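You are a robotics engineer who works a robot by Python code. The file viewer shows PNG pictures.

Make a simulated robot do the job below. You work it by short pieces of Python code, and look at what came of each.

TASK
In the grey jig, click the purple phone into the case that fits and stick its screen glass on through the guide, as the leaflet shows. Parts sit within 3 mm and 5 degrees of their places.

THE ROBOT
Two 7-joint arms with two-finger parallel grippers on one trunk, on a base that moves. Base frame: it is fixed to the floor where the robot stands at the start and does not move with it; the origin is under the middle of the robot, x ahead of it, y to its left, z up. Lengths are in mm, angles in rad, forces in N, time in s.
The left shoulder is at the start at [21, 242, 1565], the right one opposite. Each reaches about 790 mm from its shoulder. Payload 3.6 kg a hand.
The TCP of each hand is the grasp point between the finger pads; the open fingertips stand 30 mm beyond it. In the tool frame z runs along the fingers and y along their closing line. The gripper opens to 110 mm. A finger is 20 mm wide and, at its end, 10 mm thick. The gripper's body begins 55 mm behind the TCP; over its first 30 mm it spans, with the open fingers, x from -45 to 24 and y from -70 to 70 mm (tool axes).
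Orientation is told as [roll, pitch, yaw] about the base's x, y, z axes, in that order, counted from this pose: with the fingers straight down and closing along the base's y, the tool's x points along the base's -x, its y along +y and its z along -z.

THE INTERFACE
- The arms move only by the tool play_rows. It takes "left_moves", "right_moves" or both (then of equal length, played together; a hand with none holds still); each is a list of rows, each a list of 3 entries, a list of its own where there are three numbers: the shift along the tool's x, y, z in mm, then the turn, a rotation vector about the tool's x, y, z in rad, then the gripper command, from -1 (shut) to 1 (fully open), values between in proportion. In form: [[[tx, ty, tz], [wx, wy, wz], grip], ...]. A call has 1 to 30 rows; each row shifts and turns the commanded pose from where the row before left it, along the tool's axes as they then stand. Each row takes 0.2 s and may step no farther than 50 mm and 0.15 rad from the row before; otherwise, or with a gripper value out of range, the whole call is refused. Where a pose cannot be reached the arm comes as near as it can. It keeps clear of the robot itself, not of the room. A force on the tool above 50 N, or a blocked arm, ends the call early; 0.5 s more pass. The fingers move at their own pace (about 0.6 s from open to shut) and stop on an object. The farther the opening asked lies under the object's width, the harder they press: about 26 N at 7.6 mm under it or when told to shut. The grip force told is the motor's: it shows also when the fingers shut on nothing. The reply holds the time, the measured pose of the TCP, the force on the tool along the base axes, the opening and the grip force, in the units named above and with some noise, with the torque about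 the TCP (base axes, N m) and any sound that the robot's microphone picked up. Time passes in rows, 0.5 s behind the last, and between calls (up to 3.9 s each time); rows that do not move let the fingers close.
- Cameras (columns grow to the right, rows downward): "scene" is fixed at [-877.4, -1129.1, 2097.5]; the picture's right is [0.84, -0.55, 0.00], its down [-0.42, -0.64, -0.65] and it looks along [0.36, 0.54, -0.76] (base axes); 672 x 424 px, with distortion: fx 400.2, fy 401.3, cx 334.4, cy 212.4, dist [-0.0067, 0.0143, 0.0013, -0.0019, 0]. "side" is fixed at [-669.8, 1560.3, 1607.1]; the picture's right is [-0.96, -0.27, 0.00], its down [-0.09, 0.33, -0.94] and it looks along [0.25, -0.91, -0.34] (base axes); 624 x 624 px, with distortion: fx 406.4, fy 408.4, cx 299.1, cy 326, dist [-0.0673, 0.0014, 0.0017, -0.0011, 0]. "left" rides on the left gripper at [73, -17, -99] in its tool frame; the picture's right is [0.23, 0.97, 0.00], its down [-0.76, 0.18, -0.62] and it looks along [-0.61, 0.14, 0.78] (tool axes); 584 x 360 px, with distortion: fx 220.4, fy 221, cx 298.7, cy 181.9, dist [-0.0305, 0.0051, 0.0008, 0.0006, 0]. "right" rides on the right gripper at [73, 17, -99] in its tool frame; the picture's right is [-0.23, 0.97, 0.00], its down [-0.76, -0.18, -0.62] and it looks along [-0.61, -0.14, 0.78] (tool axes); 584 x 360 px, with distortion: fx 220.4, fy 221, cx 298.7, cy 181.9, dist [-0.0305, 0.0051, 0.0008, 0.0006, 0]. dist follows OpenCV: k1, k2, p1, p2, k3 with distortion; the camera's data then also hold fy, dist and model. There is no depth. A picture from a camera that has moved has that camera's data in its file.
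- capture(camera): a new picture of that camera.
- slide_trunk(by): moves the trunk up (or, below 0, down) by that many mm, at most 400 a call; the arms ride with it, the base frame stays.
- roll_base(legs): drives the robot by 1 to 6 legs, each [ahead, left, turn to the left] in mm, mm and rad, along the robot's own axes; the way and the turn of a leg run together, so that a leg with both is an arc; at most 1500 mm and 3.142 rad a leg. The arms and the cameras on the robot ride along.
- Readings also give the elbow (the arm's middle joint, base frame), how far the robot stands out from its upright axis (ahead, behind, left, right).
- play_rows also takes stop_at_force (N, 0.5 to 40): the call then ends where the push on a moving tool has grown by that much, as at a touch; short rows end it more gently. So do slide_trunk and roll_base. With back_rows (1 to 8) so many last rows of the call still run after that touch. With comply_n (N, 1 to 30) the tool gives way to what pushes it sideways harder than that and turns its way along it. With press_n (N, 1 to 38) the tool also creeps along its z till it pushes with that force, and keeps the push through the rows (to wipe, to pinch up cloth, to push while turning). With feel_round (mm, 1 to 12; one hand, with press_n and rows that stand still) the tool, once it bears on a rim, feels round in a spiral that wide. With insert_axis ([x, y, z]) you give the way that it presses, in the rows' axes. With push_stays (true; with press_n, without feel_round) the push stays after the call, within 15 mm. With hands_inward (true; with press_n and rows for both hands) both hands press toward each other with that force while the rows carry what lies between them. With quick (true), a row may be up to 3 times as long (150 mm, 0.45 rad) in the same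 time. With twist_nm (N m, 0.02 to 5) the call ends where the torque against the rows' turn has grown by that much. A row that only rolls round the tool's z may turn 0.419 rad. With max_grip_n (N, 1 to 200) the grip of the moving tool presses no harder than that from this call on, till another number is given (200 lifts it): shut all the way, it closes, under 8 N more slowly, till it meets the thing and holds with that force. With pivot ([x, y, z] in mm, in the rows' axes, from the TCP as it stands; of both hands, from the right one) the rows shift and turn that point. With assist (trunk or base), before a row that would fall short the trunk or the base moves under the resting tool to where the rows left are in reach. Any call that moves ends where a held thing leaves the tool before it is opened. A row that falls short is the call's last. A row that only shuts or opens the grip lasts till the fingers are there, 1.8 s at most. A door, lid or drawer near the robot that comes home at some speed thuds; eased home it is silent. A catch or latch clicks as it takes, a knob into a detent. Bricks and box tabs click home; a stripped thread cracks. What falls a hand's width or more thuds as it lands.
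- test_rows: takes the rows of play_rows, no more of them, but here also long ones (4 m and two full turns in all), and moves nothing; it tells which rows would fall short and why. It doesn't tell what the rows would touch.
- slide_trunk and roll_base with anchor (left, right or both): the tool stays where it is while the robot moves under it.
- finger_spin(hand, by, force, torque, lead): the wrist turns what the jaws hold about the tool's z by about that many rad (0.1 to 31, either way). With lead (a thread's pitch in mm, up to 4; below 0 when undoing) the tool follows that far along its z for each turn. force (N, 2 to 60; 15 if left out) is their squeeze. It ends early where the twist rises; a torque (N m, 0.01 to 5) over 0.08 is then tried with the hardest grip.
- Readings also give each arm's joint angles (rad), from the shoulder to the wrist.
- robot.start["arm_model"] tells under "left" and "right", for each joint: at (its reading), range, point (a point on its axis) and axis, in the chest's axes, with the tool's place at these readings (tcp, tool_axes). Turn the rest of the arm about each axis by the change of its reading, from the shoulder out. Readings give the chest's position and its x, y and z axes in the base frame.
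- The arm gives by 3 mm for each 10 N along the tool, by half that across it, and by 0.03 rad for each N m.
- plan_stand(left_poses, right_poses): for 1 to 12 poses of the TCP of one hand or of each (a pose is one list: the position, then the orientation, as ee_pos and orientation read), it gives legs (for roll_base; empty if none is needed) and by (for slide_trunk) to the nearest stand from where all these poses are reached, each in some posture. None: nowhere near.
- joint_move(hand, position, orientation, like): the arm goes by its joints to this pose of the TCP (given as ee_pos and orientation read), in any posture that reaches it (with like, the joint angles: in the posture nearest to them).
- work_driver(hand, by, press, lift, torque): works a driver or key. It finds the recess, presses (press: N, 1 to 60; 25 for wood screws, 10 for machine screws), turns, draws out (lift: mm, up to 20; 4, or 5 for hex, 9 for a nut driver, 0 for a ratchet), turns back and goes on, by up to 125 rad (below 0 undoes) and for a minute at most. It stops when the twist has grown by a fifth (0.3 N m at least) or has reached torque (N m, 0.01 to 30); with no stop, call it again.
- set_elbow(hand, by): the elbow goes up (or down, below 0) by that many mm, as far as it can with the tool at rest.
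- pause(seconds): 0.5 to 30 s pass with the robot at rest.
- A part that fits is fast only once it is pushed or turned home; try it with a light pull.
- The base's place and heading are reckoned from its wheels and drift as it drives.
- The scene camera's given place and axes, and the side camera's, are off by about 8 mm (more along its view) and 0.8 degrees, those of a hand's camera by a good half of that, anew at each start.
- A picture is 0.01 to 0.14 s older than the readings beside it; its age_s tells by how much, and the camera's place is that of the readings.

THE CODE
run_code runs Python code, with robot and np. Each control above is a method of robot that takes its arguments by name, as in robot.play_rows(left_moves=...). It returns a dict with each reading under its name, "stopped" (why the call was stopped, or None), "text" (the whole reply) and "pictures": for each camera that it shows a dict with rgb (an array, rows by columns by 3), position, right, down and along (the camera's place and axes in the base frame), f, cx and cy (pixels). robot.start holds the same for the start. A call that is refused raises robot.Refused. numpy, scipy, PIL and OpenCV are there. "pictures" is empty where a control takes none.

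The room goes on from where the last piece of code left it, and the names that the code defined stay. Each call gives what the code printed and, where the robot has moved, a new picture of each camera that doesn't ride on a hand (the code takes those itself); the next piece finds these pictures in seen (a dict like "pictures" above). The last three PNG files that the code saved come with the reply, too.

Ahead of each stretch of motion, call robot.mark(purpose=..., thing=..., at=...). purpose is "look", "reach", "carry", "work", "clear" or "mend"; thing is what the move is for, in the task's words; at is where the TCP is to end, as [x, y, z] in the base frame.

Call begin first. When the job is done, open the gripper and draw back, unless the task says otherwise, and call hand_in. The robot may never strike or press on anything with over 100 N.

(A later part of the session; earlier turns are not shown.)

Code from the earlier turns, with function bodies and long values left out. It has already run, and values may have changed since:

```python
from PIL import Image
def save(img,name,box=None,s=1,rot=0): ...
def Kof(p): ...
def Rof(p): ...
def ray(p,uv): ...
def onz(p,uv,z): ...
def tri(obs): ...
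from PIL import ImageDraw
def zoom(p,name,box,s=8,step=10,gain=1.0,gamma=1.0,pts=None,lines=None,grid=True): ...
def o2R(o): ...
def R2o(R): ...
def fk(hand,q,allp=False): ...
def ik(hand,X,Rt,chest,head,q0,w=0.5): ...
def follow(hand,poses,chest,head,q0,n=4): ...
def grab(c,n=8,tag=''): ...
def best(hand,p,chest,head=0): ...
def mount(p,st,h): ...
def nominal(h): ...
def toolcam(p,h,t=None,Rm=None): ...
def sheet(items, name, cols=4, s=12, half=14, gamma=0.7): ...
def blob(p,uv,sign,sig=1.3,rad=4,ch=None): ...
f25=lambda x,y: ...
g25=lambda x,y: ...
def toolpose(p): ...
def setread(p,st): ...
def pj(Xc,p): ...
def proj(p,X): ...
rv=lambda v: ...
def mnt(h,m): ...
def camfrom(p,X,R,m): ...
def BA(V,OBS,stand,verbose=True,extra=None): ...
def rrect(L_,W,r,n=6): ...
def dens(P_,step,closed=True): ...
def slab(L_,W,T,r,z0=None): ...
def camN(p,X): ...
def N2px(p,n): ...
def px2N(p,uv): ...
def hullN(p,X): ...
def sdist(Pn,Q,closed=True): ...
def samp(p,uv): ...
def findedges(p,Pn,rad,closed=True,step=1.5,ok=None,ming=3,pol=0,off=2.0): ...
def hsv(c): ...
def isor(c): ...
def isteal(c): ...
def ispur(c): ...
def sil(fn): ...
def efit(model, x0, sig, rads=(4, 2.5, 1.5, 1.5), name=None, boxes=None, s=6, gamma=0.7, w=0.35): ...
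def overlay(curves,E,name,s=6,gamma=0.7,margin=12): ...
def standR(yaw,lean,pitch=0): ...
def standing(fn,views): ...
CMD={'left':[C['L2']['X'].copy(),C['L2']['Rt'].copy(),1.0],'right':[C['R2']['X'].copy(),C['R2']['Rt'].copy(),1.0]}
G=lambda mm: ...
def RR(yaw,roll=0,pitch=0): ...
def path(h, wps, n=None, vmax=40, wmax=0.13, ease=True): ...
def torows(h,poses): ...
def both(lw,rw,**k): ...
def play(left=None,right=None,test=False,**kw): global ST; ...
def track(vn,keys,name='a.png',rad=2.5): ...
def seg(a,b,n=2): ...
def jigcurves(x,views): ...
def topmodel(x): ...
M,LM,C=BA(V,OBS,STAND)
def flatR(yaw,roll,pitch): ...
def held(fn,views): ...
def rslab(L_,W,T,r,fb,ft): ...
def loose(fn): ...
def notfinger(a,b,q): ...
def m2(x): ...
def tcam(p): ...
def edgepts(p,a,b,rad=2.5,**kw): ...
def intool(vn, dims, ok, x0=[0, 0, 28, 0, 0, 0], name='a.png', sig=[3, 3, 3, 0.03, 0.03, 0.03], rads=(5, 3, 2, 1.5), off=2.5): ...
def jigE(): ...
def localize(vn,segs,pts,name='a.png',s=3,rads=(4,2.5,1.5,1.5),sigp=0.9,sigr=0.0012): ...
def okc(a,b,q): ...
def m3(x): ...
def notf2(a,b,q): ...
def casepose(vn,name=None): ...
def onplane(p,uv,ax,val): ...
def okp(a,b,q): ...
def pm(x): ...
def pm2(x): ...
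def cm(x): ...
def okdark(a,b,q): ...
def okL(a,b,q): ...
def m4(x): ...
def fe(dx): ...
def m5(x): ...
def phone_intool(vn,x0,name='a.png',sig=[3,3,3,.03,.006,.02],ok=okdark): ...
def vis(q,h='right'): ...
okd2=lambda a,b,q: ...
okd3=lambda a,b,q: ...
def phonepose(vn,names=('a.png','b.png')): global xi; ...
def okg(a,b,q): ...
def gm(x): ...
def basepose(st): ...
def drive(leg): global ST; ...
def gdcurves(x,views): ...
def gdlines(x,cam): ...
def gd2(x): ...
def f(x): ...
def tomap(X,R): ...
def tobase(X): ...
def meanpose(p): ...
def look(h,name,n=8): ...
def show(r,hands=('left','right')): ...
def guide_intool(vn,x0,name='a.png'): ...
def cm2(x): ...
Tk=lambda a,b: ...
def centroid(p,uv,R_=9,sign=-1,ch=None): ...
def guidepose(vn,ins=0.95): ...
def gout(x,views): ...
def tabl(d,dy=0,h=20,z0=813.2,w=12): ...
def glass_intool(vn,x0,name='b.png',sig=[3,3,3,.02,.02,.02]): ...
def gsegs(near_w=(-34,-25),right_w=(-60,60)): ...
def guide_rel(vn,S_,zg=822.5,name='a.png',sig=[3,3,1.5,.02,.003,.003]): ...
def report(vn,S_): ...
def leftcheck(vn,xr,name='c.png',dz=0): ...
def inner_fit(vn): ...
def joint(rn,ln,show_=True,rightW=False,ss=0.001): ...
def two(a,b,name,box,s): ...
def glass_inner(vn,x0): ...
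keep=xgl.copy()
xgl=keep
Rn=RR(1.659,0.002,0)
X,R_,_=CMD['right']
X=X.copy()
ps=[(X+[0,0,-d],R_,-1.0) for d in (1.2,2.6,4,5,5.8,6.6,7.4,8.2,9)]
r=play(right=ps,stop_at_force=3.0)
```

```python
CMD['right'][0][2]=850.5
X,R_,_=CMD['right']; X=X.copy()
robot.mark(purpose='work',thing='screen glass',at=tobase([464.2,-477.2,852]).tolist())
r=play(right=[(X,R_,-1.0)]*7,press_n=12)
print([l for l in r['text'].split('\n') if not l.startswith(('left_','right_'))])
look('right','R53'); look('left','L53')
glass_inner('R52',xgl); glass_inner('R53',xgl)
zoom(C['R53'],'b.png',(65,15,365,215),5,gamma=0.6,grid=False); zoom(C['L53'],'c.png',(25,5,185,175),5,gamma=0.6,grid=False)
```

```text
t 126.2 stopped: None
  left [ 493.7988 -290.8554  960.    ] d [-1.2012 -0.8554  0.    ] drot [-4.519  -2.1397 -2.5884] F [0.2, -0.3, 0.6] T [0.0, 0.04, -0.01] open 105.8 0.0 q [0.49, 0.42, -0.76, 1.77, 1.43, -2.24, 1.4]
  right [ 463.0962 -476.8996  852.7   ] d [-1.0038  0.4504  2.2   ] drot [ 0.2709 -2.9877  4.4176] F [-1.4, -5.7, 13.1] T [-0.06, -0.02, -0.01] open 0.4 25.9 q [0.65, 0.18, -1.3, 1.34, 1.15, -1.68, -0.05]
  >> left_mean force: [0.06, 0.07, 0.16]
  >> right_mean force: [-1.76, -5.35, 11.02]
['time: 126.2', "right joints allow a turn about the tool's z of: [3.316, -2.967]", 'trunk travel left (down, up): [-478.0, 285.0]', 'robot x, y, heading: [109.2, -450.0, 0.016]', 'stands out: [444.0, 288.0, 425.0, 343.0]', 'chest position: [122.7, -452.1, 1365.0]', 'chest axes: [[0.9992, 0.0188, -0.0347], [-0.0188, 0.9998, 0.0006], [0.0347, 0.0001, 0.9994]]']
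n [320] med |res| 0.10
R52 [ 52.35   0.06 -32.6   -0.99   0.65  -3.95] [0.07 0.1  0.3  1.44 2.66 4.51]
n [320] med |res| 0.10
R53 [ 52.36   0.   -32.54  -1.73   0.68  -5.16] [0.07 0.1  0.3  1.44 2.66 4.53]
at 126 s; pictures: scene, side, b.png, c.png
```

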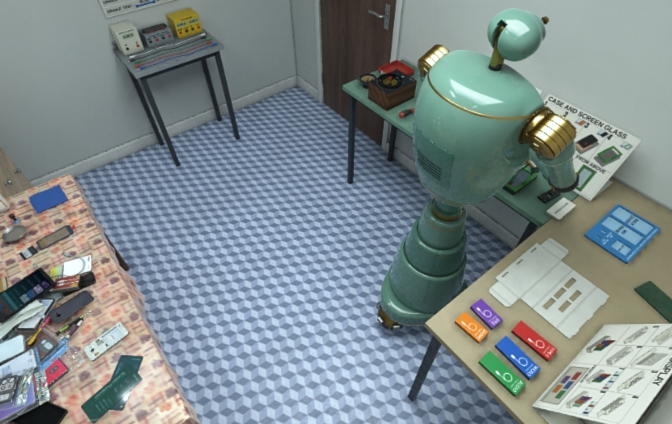

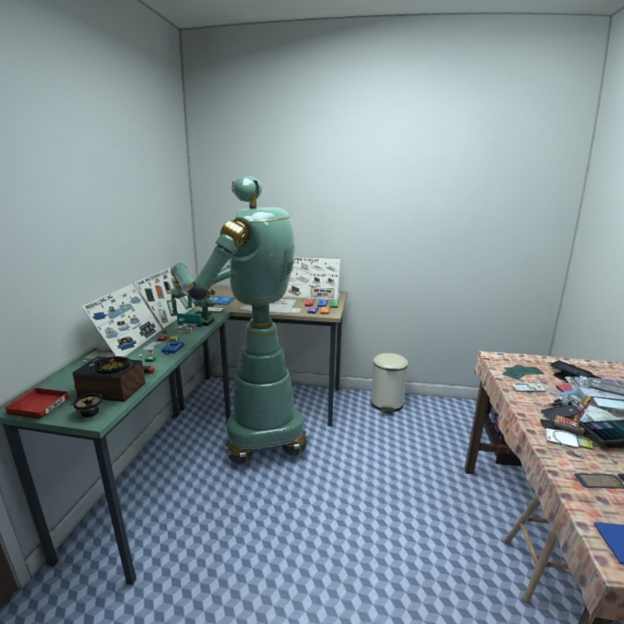

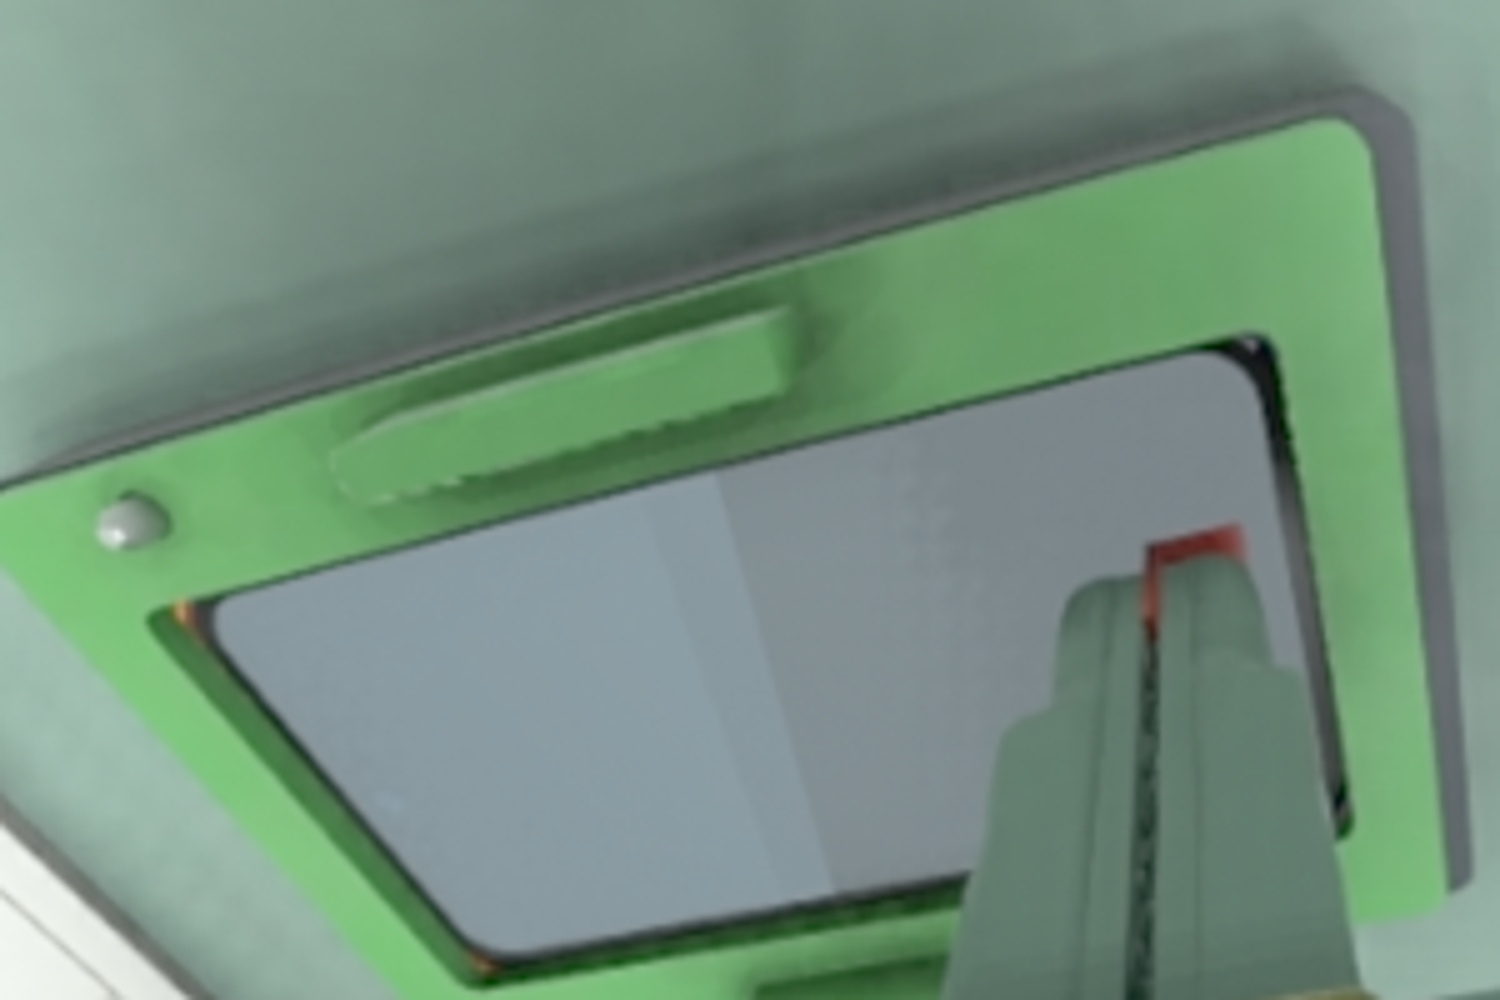

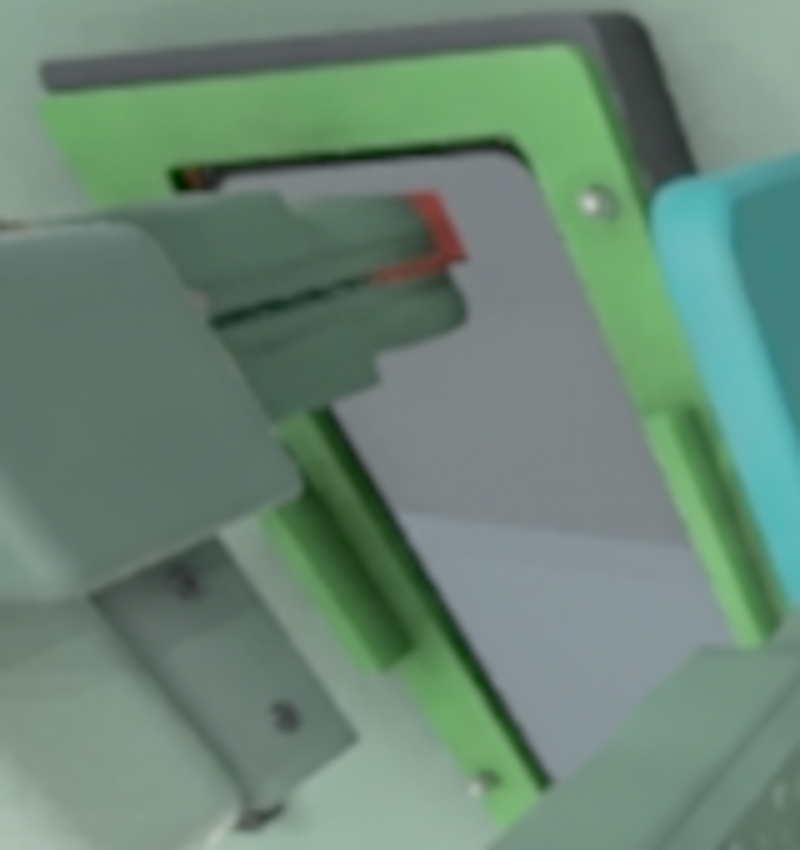

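```python
X,R_,_=CMD['right']; X=X.copy()
robot.mark(purpose='work',thing='screen glass (light pull on its tab)',at=tobase([464.2,-477.2,853]).tolist())
r=play(right=[(X+[0,0,d],R_,-1.0) for d in (1.5,3.0,4.0,4.6,4.6,4.6,4.6)])
look('right','R54'); look('left','L54')
zoom(C['R54'],'b.png',(65,15,365,215),5,gamma=0.6,grid=False); zoom(C['L54'],'c.png',(25,5,185,175),5,gamma=0.6,grid=False)
```

```text
t 127.7 stopped: None
  left [ 493.6941 -291.1538  959.1   ] d [-1.3059 -1.1538 -0.9   ] drot [-4.519  -2.1397 -2.5884] F [-0.7, 0.0, 0.5] T [-0.01, 0.0, -0.01] open 105.8 0.0 q [0.49, 0.42, -0.76, 1.77, 1.43, -2.24, 1.4]
  right [ 464.6194 -475.4232  852.    ] d [ 0.5194  1.9268 -3.1   ] drot [ 2.0821 -0.8153  4.4166] F [-0.4, 0.6, 0.0] T [0.0, 0.01, 0.0] open 0.4 25.6 q [0.65, 0.18, -1.29, 1.35, 1.16, -1.68, -0.04]
  >> left_mean force: [0.06, -0.23, -0.13]
  >> right_mean force: [0.03, -0.59, -0.17]
at 128 s; pictures: scene, side, b.png, c.png
```

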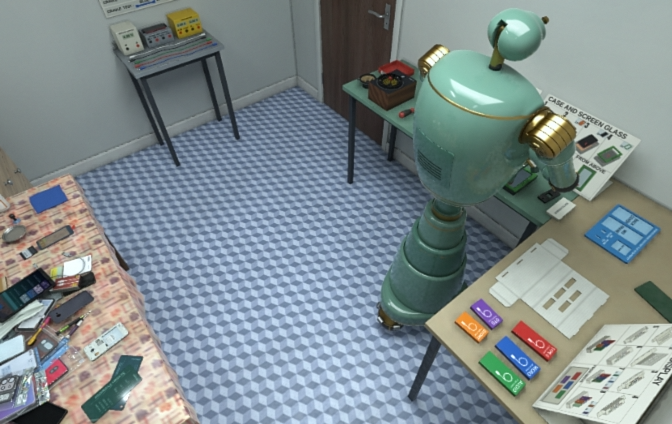

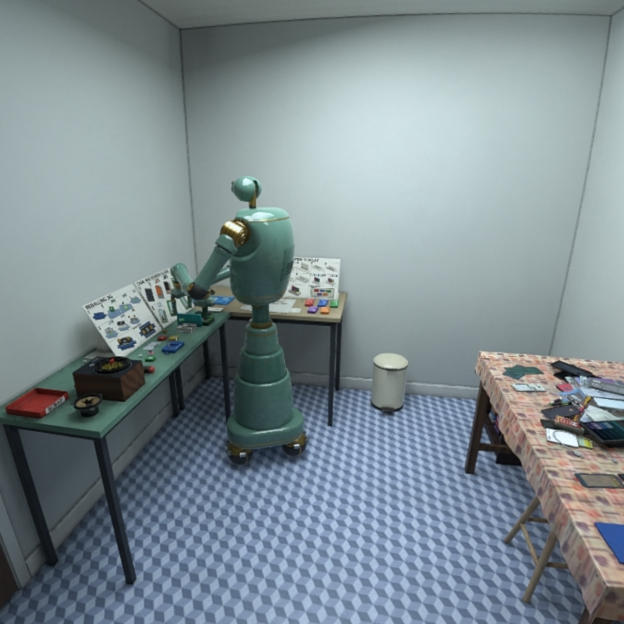

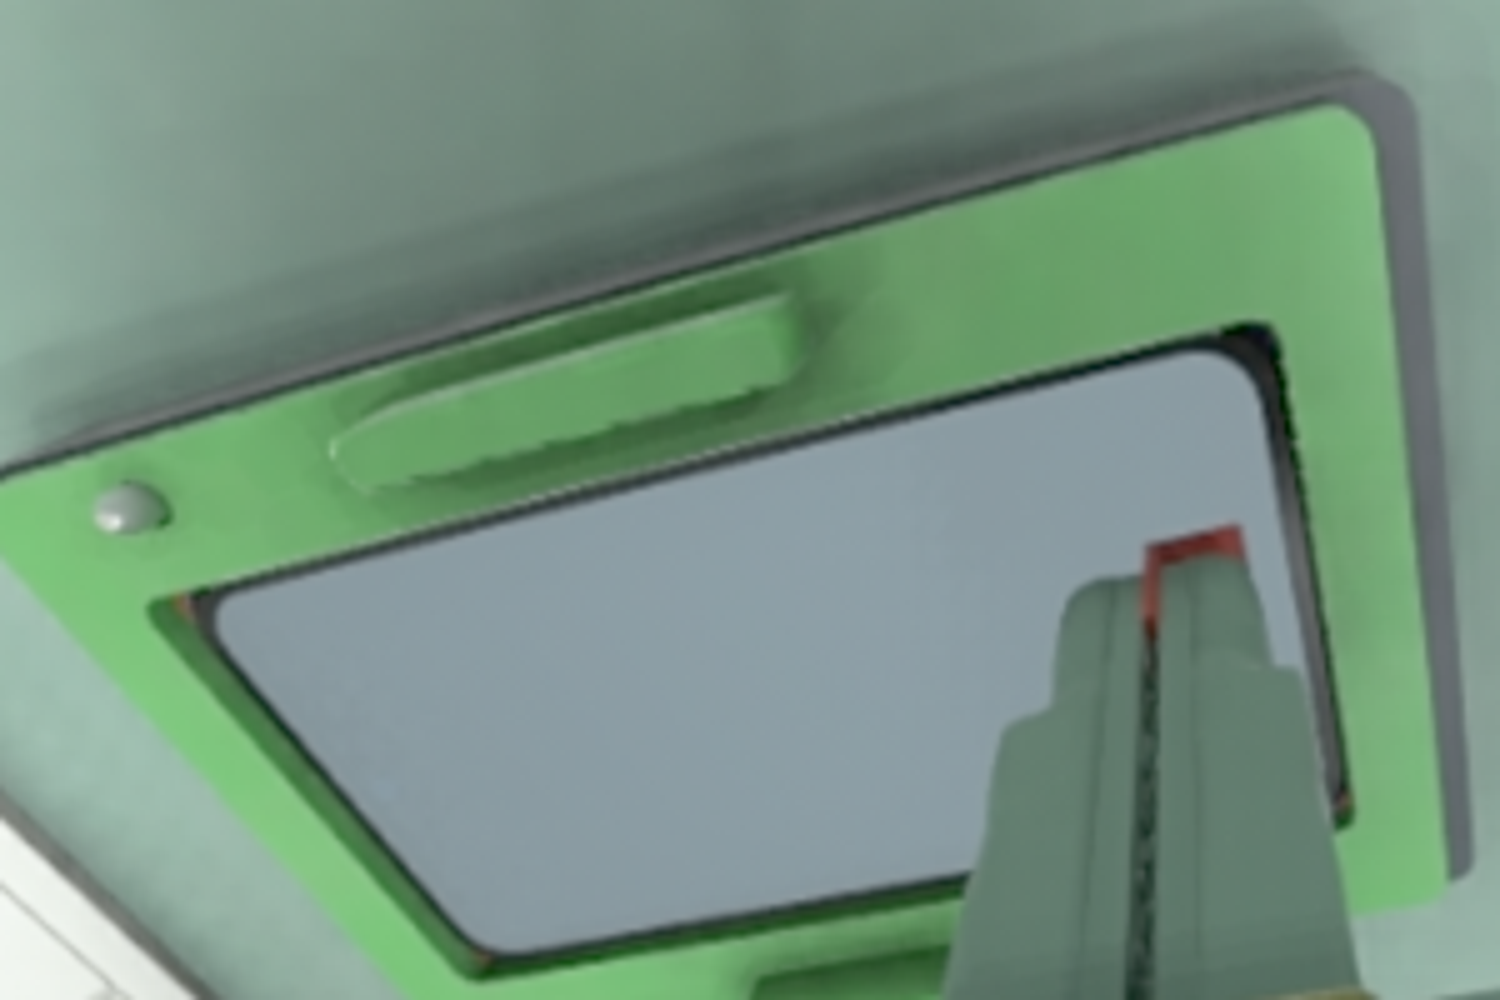

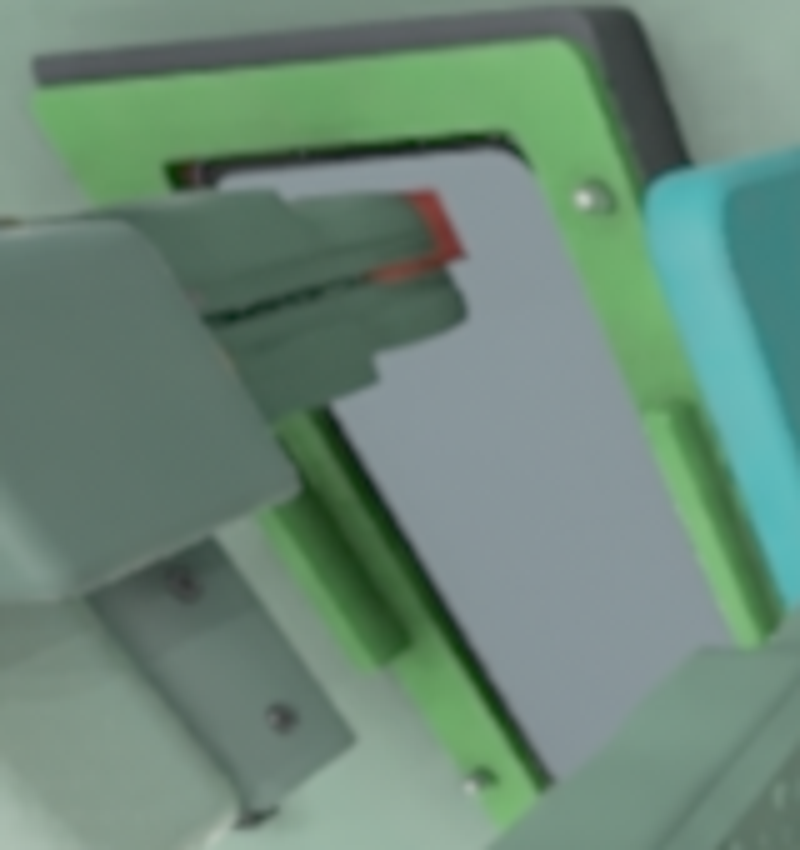

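```python
def crop(v,ctr,half,s,gamma=0.55):
    p=C[v]; u,vv=ctr; a=np.clip((np.asarray(p['rgb'],float)/255)**gamma*255,0,255).astype(np.uint8)
    im=Image.fromarray(a).crop((int(u-half),int(vv-half),int(u+half),int(vv+half))).resize((2*half*s,2*half*s),Image.BICUBIC); ImageDraw.Draw(im).text((3,3),v,fill=(255,255,0)); return im
def strip(items,name,cols):
    w,h=items[0].size; out=Image.new('RGB',(w*cols,h*((len(items)+cols-1)//cols)))
    for i,im in enumerate(items): out.paste(im,((i%cols)*w,(i//cols)*h))
    out.save(name)
vs=['R41','R42','R47','R48','R52','R53','R54']
it=[]
for P in ([60,-45,0],[72,-33,-4],[72,33,-4],[-72,33,-4],[-72,-33,-4]):
    for v in vs:
        W_=np.array(P,float)@rv([0,0,.0891]).T+[517.2,-471.3,822.7]
        it.append(crop(v,proj(C[v],W_)[0],12,9))
strip(it,'a.png',len(vs))
vs=['L32','L42','L43','L46','L48','L52','L54']
it=[]
for c_ in ((143,45),(60,42),(135,22),(120,160)):
    for v in vs: it.append(crop(v,c_,12,9))
strip(it,'b.png',len(vs))
```

```text
at 128 s; pictures: a.png, b.png
```

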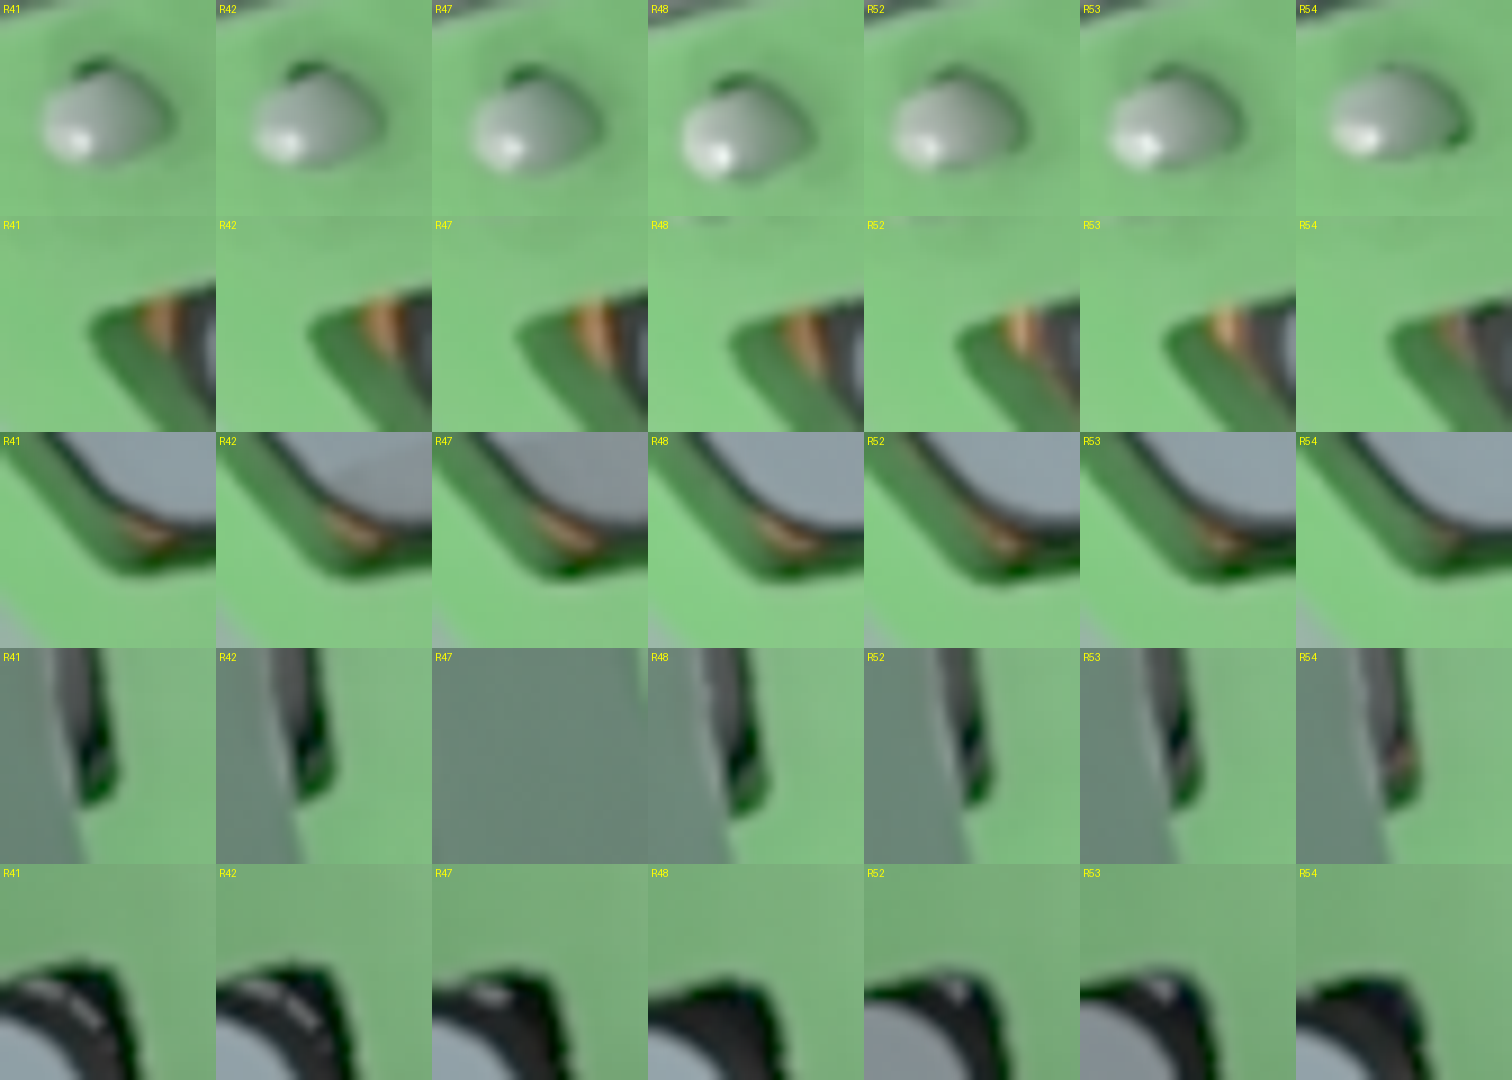

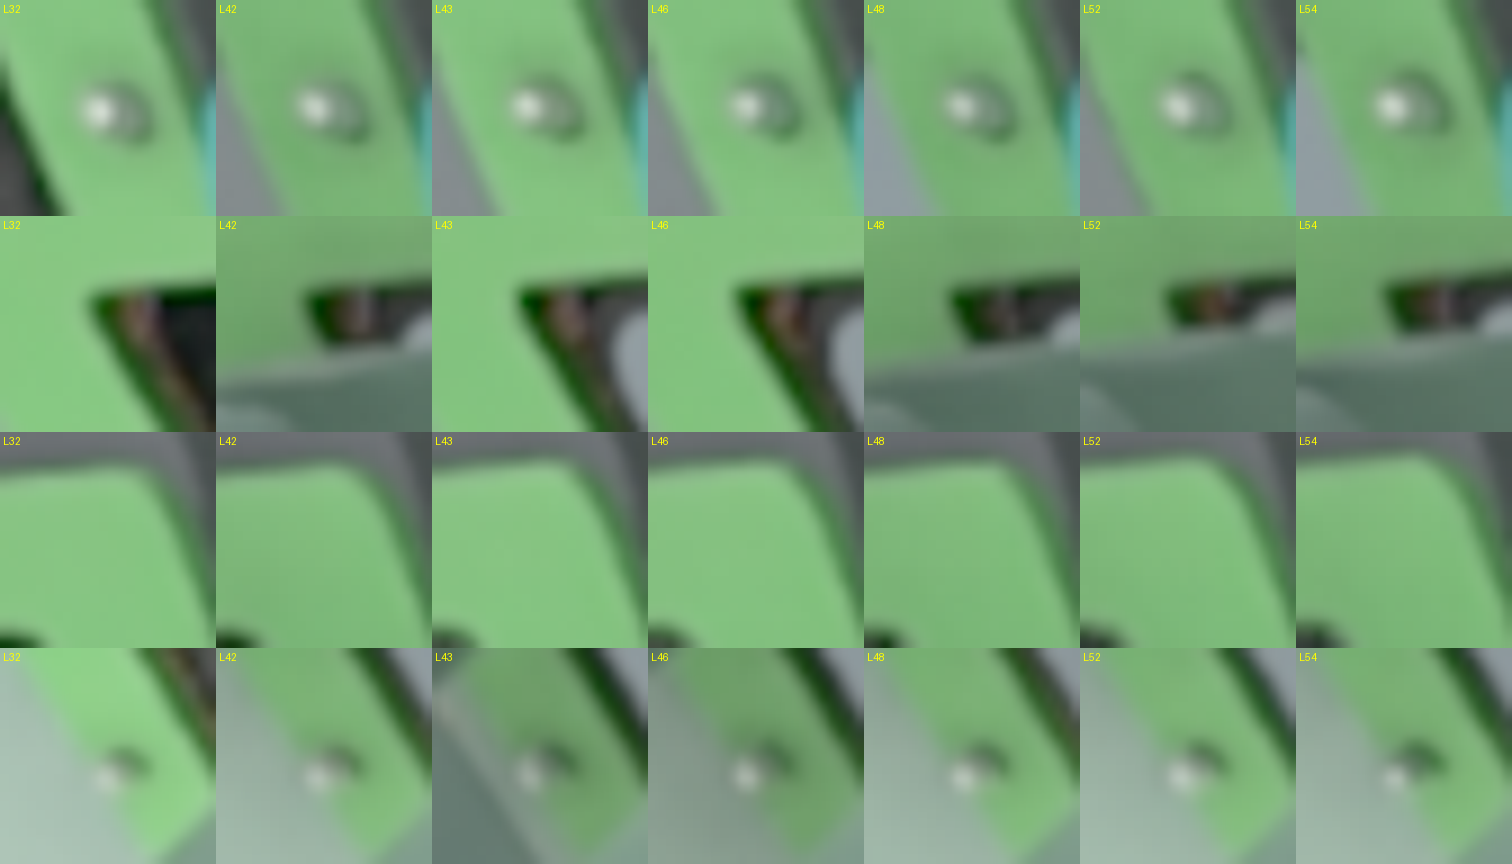

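```python
Rj=rv([0,0,.0891]); Gc=np.array([517.2,-471.3,818.6])
def rect(v,s=4):
    xs=np.arange(-78,78,1/s); ys=np.arange(40,-40,-1/s); Xg_,Yg_=np.meshgrid(xs,ys)
    P=np.c_[Xg_.ravel(),Yg_.ravel(),np.zeros(Xg_.size)]@Rj.T+Gc
    im=samp(C[v],proj(C[v],P)).reshape(len(ys),len(xs),3); return im
ims=[]
for v,lab in (('R41','0.2N held'),('R42','1.7N held'),('R43','free'),('R44','15N mid'),('R45','23N mid'),('R46','free'),('R47','free'),('R48','regrip'),('R52','2N held'),('R53','12N held'),('R54','eased')):
    a=rect(v,3); m=np.median(a[100:140,300:400].reshape(-1,3),0); g=(a[:,:,2]/m[2]-1)*900+150
    im=Image.fromarray(np.clip(g,0,255).astype(np.uint8)).convert('RGB'); d=ImageDraw.Draw(im); d.text((3,3),v+' '+lab,fill=(255,0,0))
    for x in range(-60,61,20):
        for y in range(-30,31,10): u,w=(x+78)*3,(40-y)*3; d.ellipse([u-1,w-1,u+1,w+1],fill=(255,0,0))
    ims.append(im)
strip(ims,'a.png',3)
```

```text
at 128 s; pictures: a.png
```

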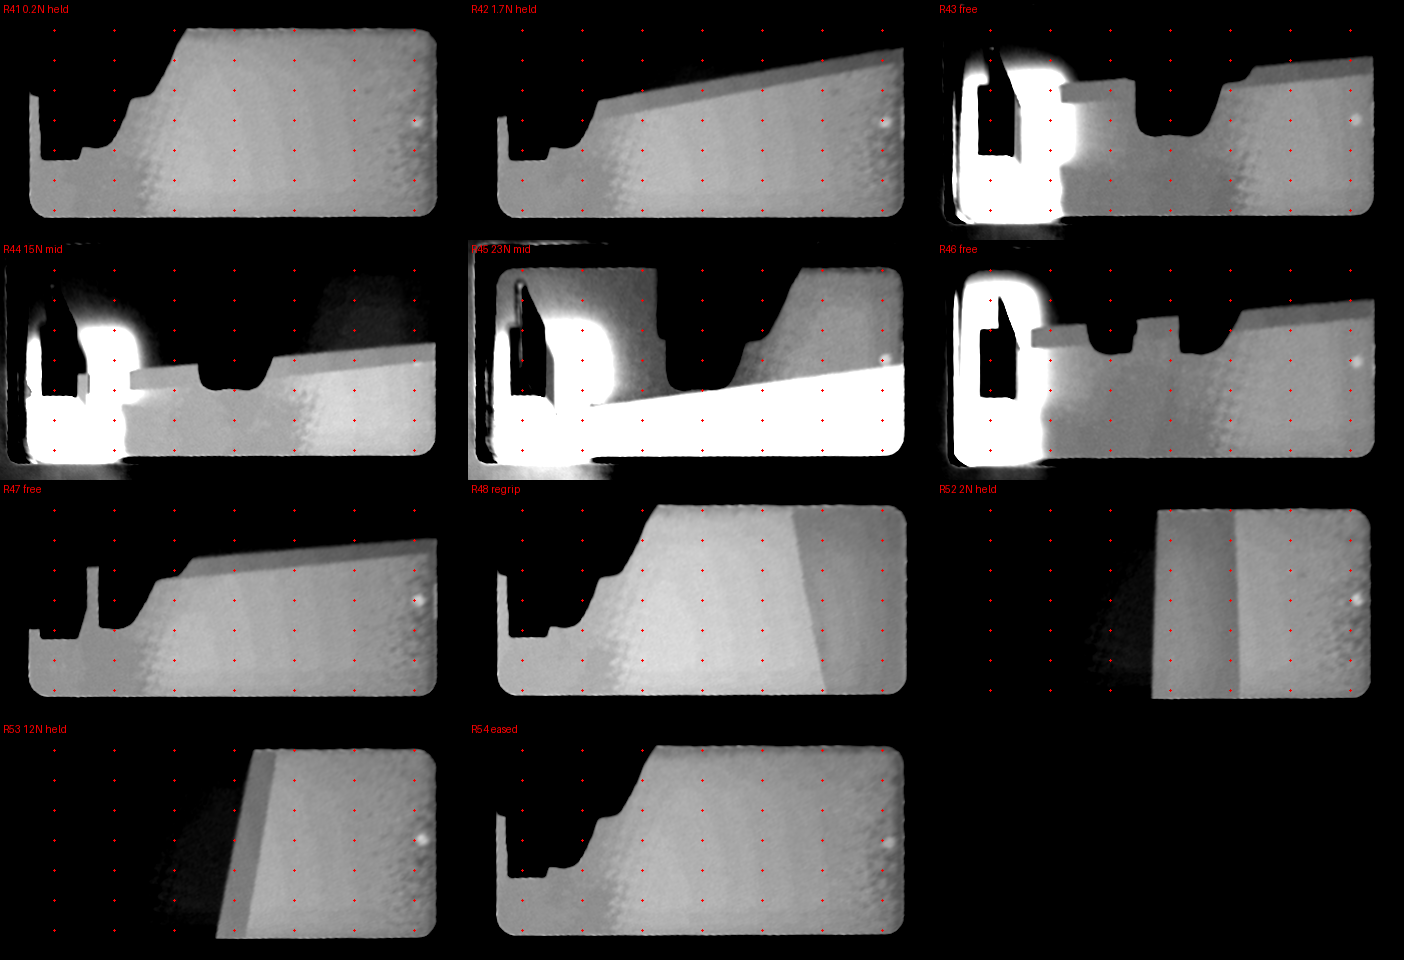

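```python
CMD['right'][0][:]=[464.4,-476.2,852.3]
X,R_,_=CMD['right']; X=X.copy()
robot.mark(purpose='mend',thing='screen glass',at=tobase([464.5,-476.3,858.5]).tolist())
ps=[(X+d,R_,-1.0) for d in ([0,-0.6,1.5],[0,-0.6,6],[0,-0.6,15],[0,-0.6,22],[0,-0.5,20],[0,-0.4,13],[0,-0.4,7.5])]
r=play(right=ps)
look('right','R55'); look('left','L55')
xgl=glass_inner('R55',xgl)
xj55=joint('R55','L55',True)
```

```text
t 129.4 stopped: None
  left [ 493.6941 -291.1538  959.    ] d [-1.3059 -1.1538 -1.    ] drot [-4.519  -2.1397 -2.5884] F [0.5, 1.0, -0.5] T [0.0, 0.02, 0.02] open 105.8 0.0 q [0.49, 0.42, -0.76, 1.77, 1.43, -2.24, 1.4]
  right [ 463.8117 -475.9106  858.9   ] d [-0.5883  0.6894 -0.9   ] drot [1.9918 0.1806 4.4176] F [-0.5, 0.2, -0.3] T [0.01, 0.01, 0.02] open 0.4 26.1 q [0.65, 0.19, -1.29, 1.38, 1.18, -1.71, -0.02]
n [320] med |res| 0.10
R55 [ 52.37  -0.04 -32.6   -0.28   0.99  -0.36] [0.07 0.1  0.3  1.41 2.66 4.43]
n [91, 89, 26, 11, 60, 36, 60, 69, 22, 13, 18, 46, 38, 66, 56] med |res| 0.10
x [ 0.7024  1.3812  0.5566 -0.0061  0.0002 -0.0034  1.8308  0.8256  0.3183  0.0005 -0.0005 -0.0021  0.009  -0.1503  0.1647  0.0012 -0.45  ]
91 -0.00; 89 0.00; 26 0.10; 11 0.10; 60 0.00; 36 0.00; 60 0.10; 69 -0.00; 22 0.00; 13 0.11; 18 0.00; 46 -0.11; 38 0.11; 66 0.00; 56 -0.21; 
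centre [-0.34  0.56  3.13] window 143.7 69.15 tool [ 464.11 -475.78  859.71] [   2.8    4.  1659.8]
gaps near 0.50 far 1.18 | left n 0.03 f 0.08 | right n 1.21 f 1.16 | z [3.18 2.87 3.38 3.08]
at 129 s; pictures: scene, side, a.png
```

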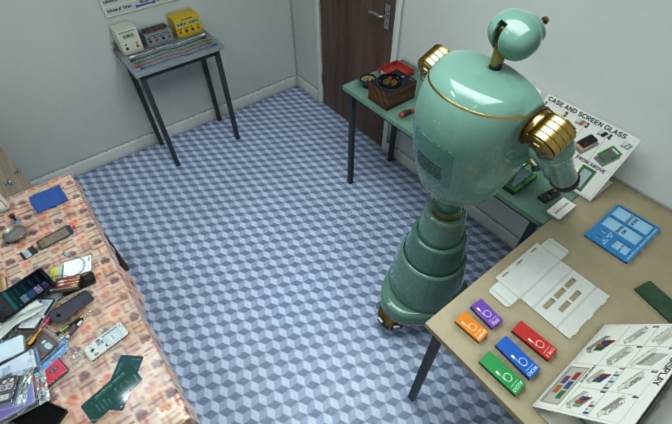

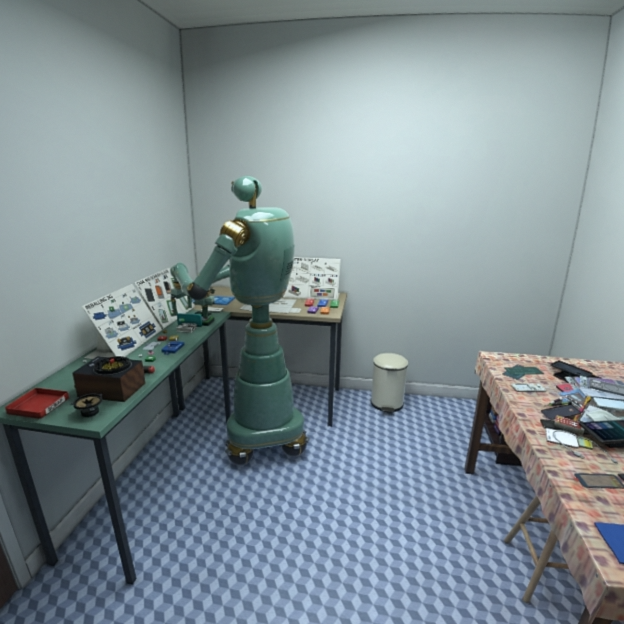

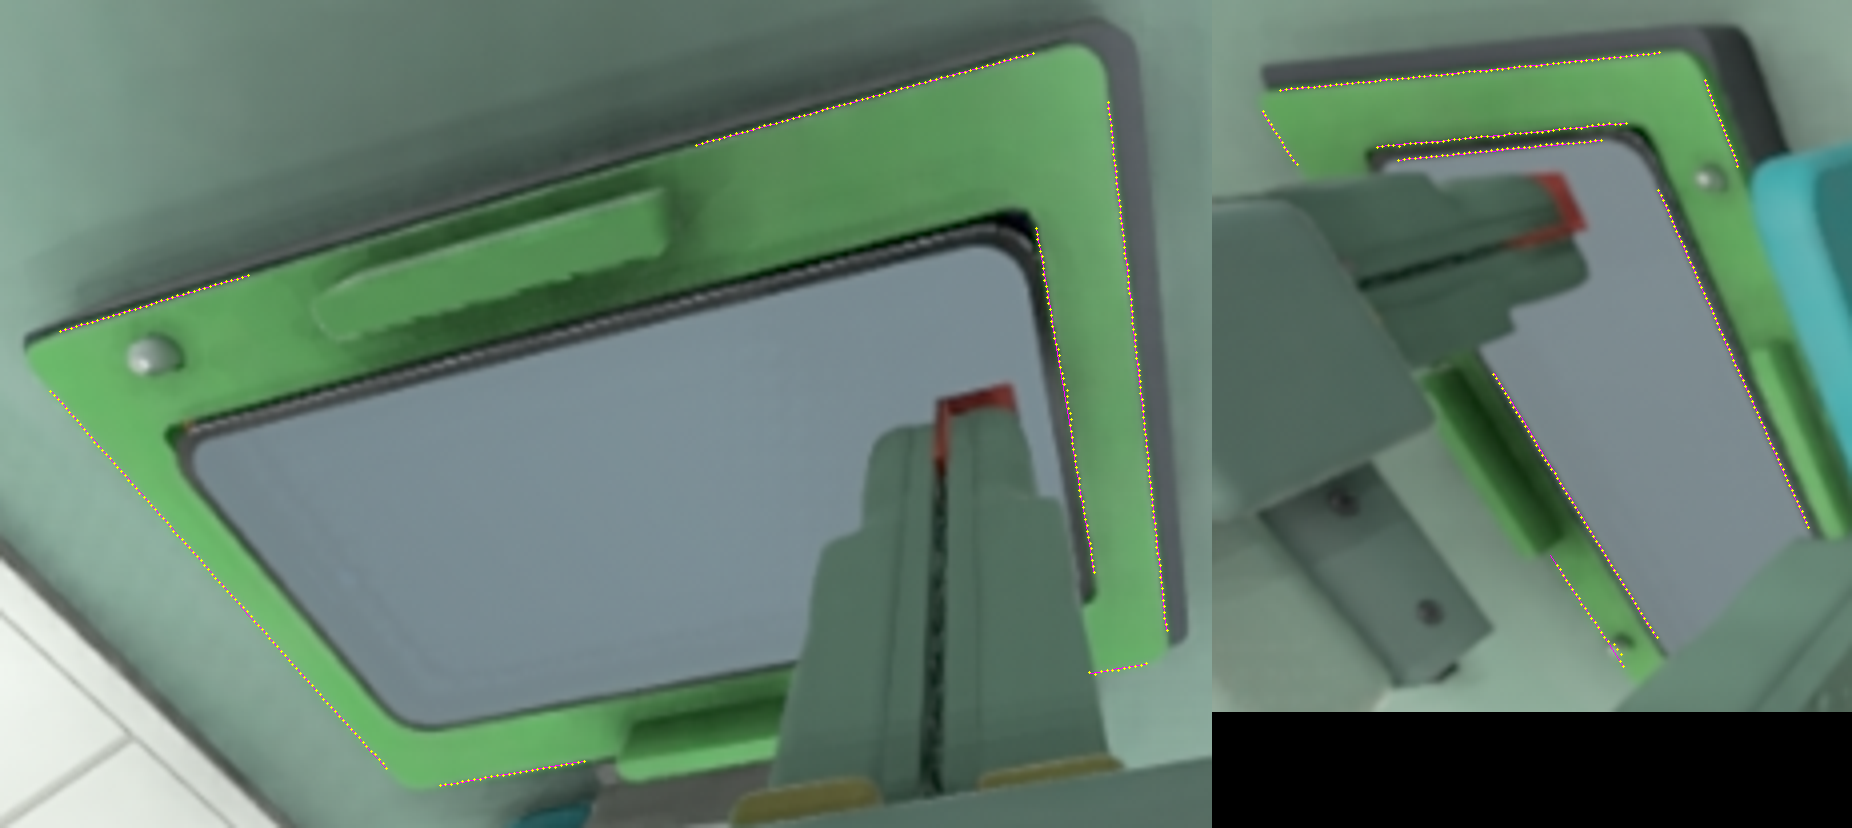

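```python
X,R_,_=CMD['right']; X=X.copy()
ps=[(X+d,R_,-1.0) for d in ([0.4,-0.3,-1.5],[0.4,-0.3,-3.2],[0.4,-0.2,-5.2])]
r=play(right=ps,stop_at_force=1.8)
look('right','R56'); look('left','L56')
glass_inner('R56',xgl)
xj56=joint('R56','L56',False)
zoom(C['R56'],'b.png',(65,15,365,215),5,gamma=0.6,grid=False); zoom(C['L56'],'c.png',(25,5,185,175),5,gamma=0.6,grid=False)
```

```text
t 130.3 stopped: None
  left [ 493.6941 -291.1538  959.    ] d [-1.3059 -1.1538 -1.    ] drot [-4.519  -2.1397 -2.5884] F [0.8, -0.2, -0.2] T [0.0, 0.03, -0.02] open 105.8 0.0 q [0.49, 0.42, -0.76, 1.77, 1.43, -2.24, 1.4]
  right [ 465.2053 -476.3324  855.2   ] d [0.4053 0.4676 0.6   ] drot [ 2.0821 -0.8153  4.4166] F [0.4, 0.7, 0.2] T [-0.01, 0.01, 0.0] open 0.4 26.2 q [0.65, 0.19, -1.29, 1.36, 1.16, -1.69, -0.04]
n [320] med |res| 0.10
R56 [ 52.37  -0.08 -32.55  -0.21   2.88  -0.04] [0.07 0.09 0.29 1.41 2.63 4.4 ]
n [92, 90, 27, 11, 62, 37, 60, 69, 19, 13, 18, 46, 37, 64, 55] med |res| 0.10
x [ 0.3456  0.125   0.1569 -0.0073 -0.0004 -0.0034  1.6204  1.1732  0.3295  0.0005  0.0004 -0.0011  0.008  -0.0932  0.1477 -0.1041 -0.45  ]
92 -0.00; 90 0.00; 27 0.10; 11 -0.00; 62 0.00; 37 0.00; 60 0.10; 69 -0.00; 19 0.21; 13 0.11; 18 0.00; 46 -0.05; 37 0.11; 64 0.10; 55 -0.10; 
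centre [ 0.24 -0.61 -1.15] window 143.6 69.15 tool [ 464.78 -476.85  855.18] [   0.6    4.  1660.2]
gaps near 1.10 far 0.62 | left n 1.26 f 1.26 | right n 0.05 f 0.05 | z [-1.24 -1.27 -1.04 -1.07]
at 130 s; pictures: scene, side, b.png, c.png
```

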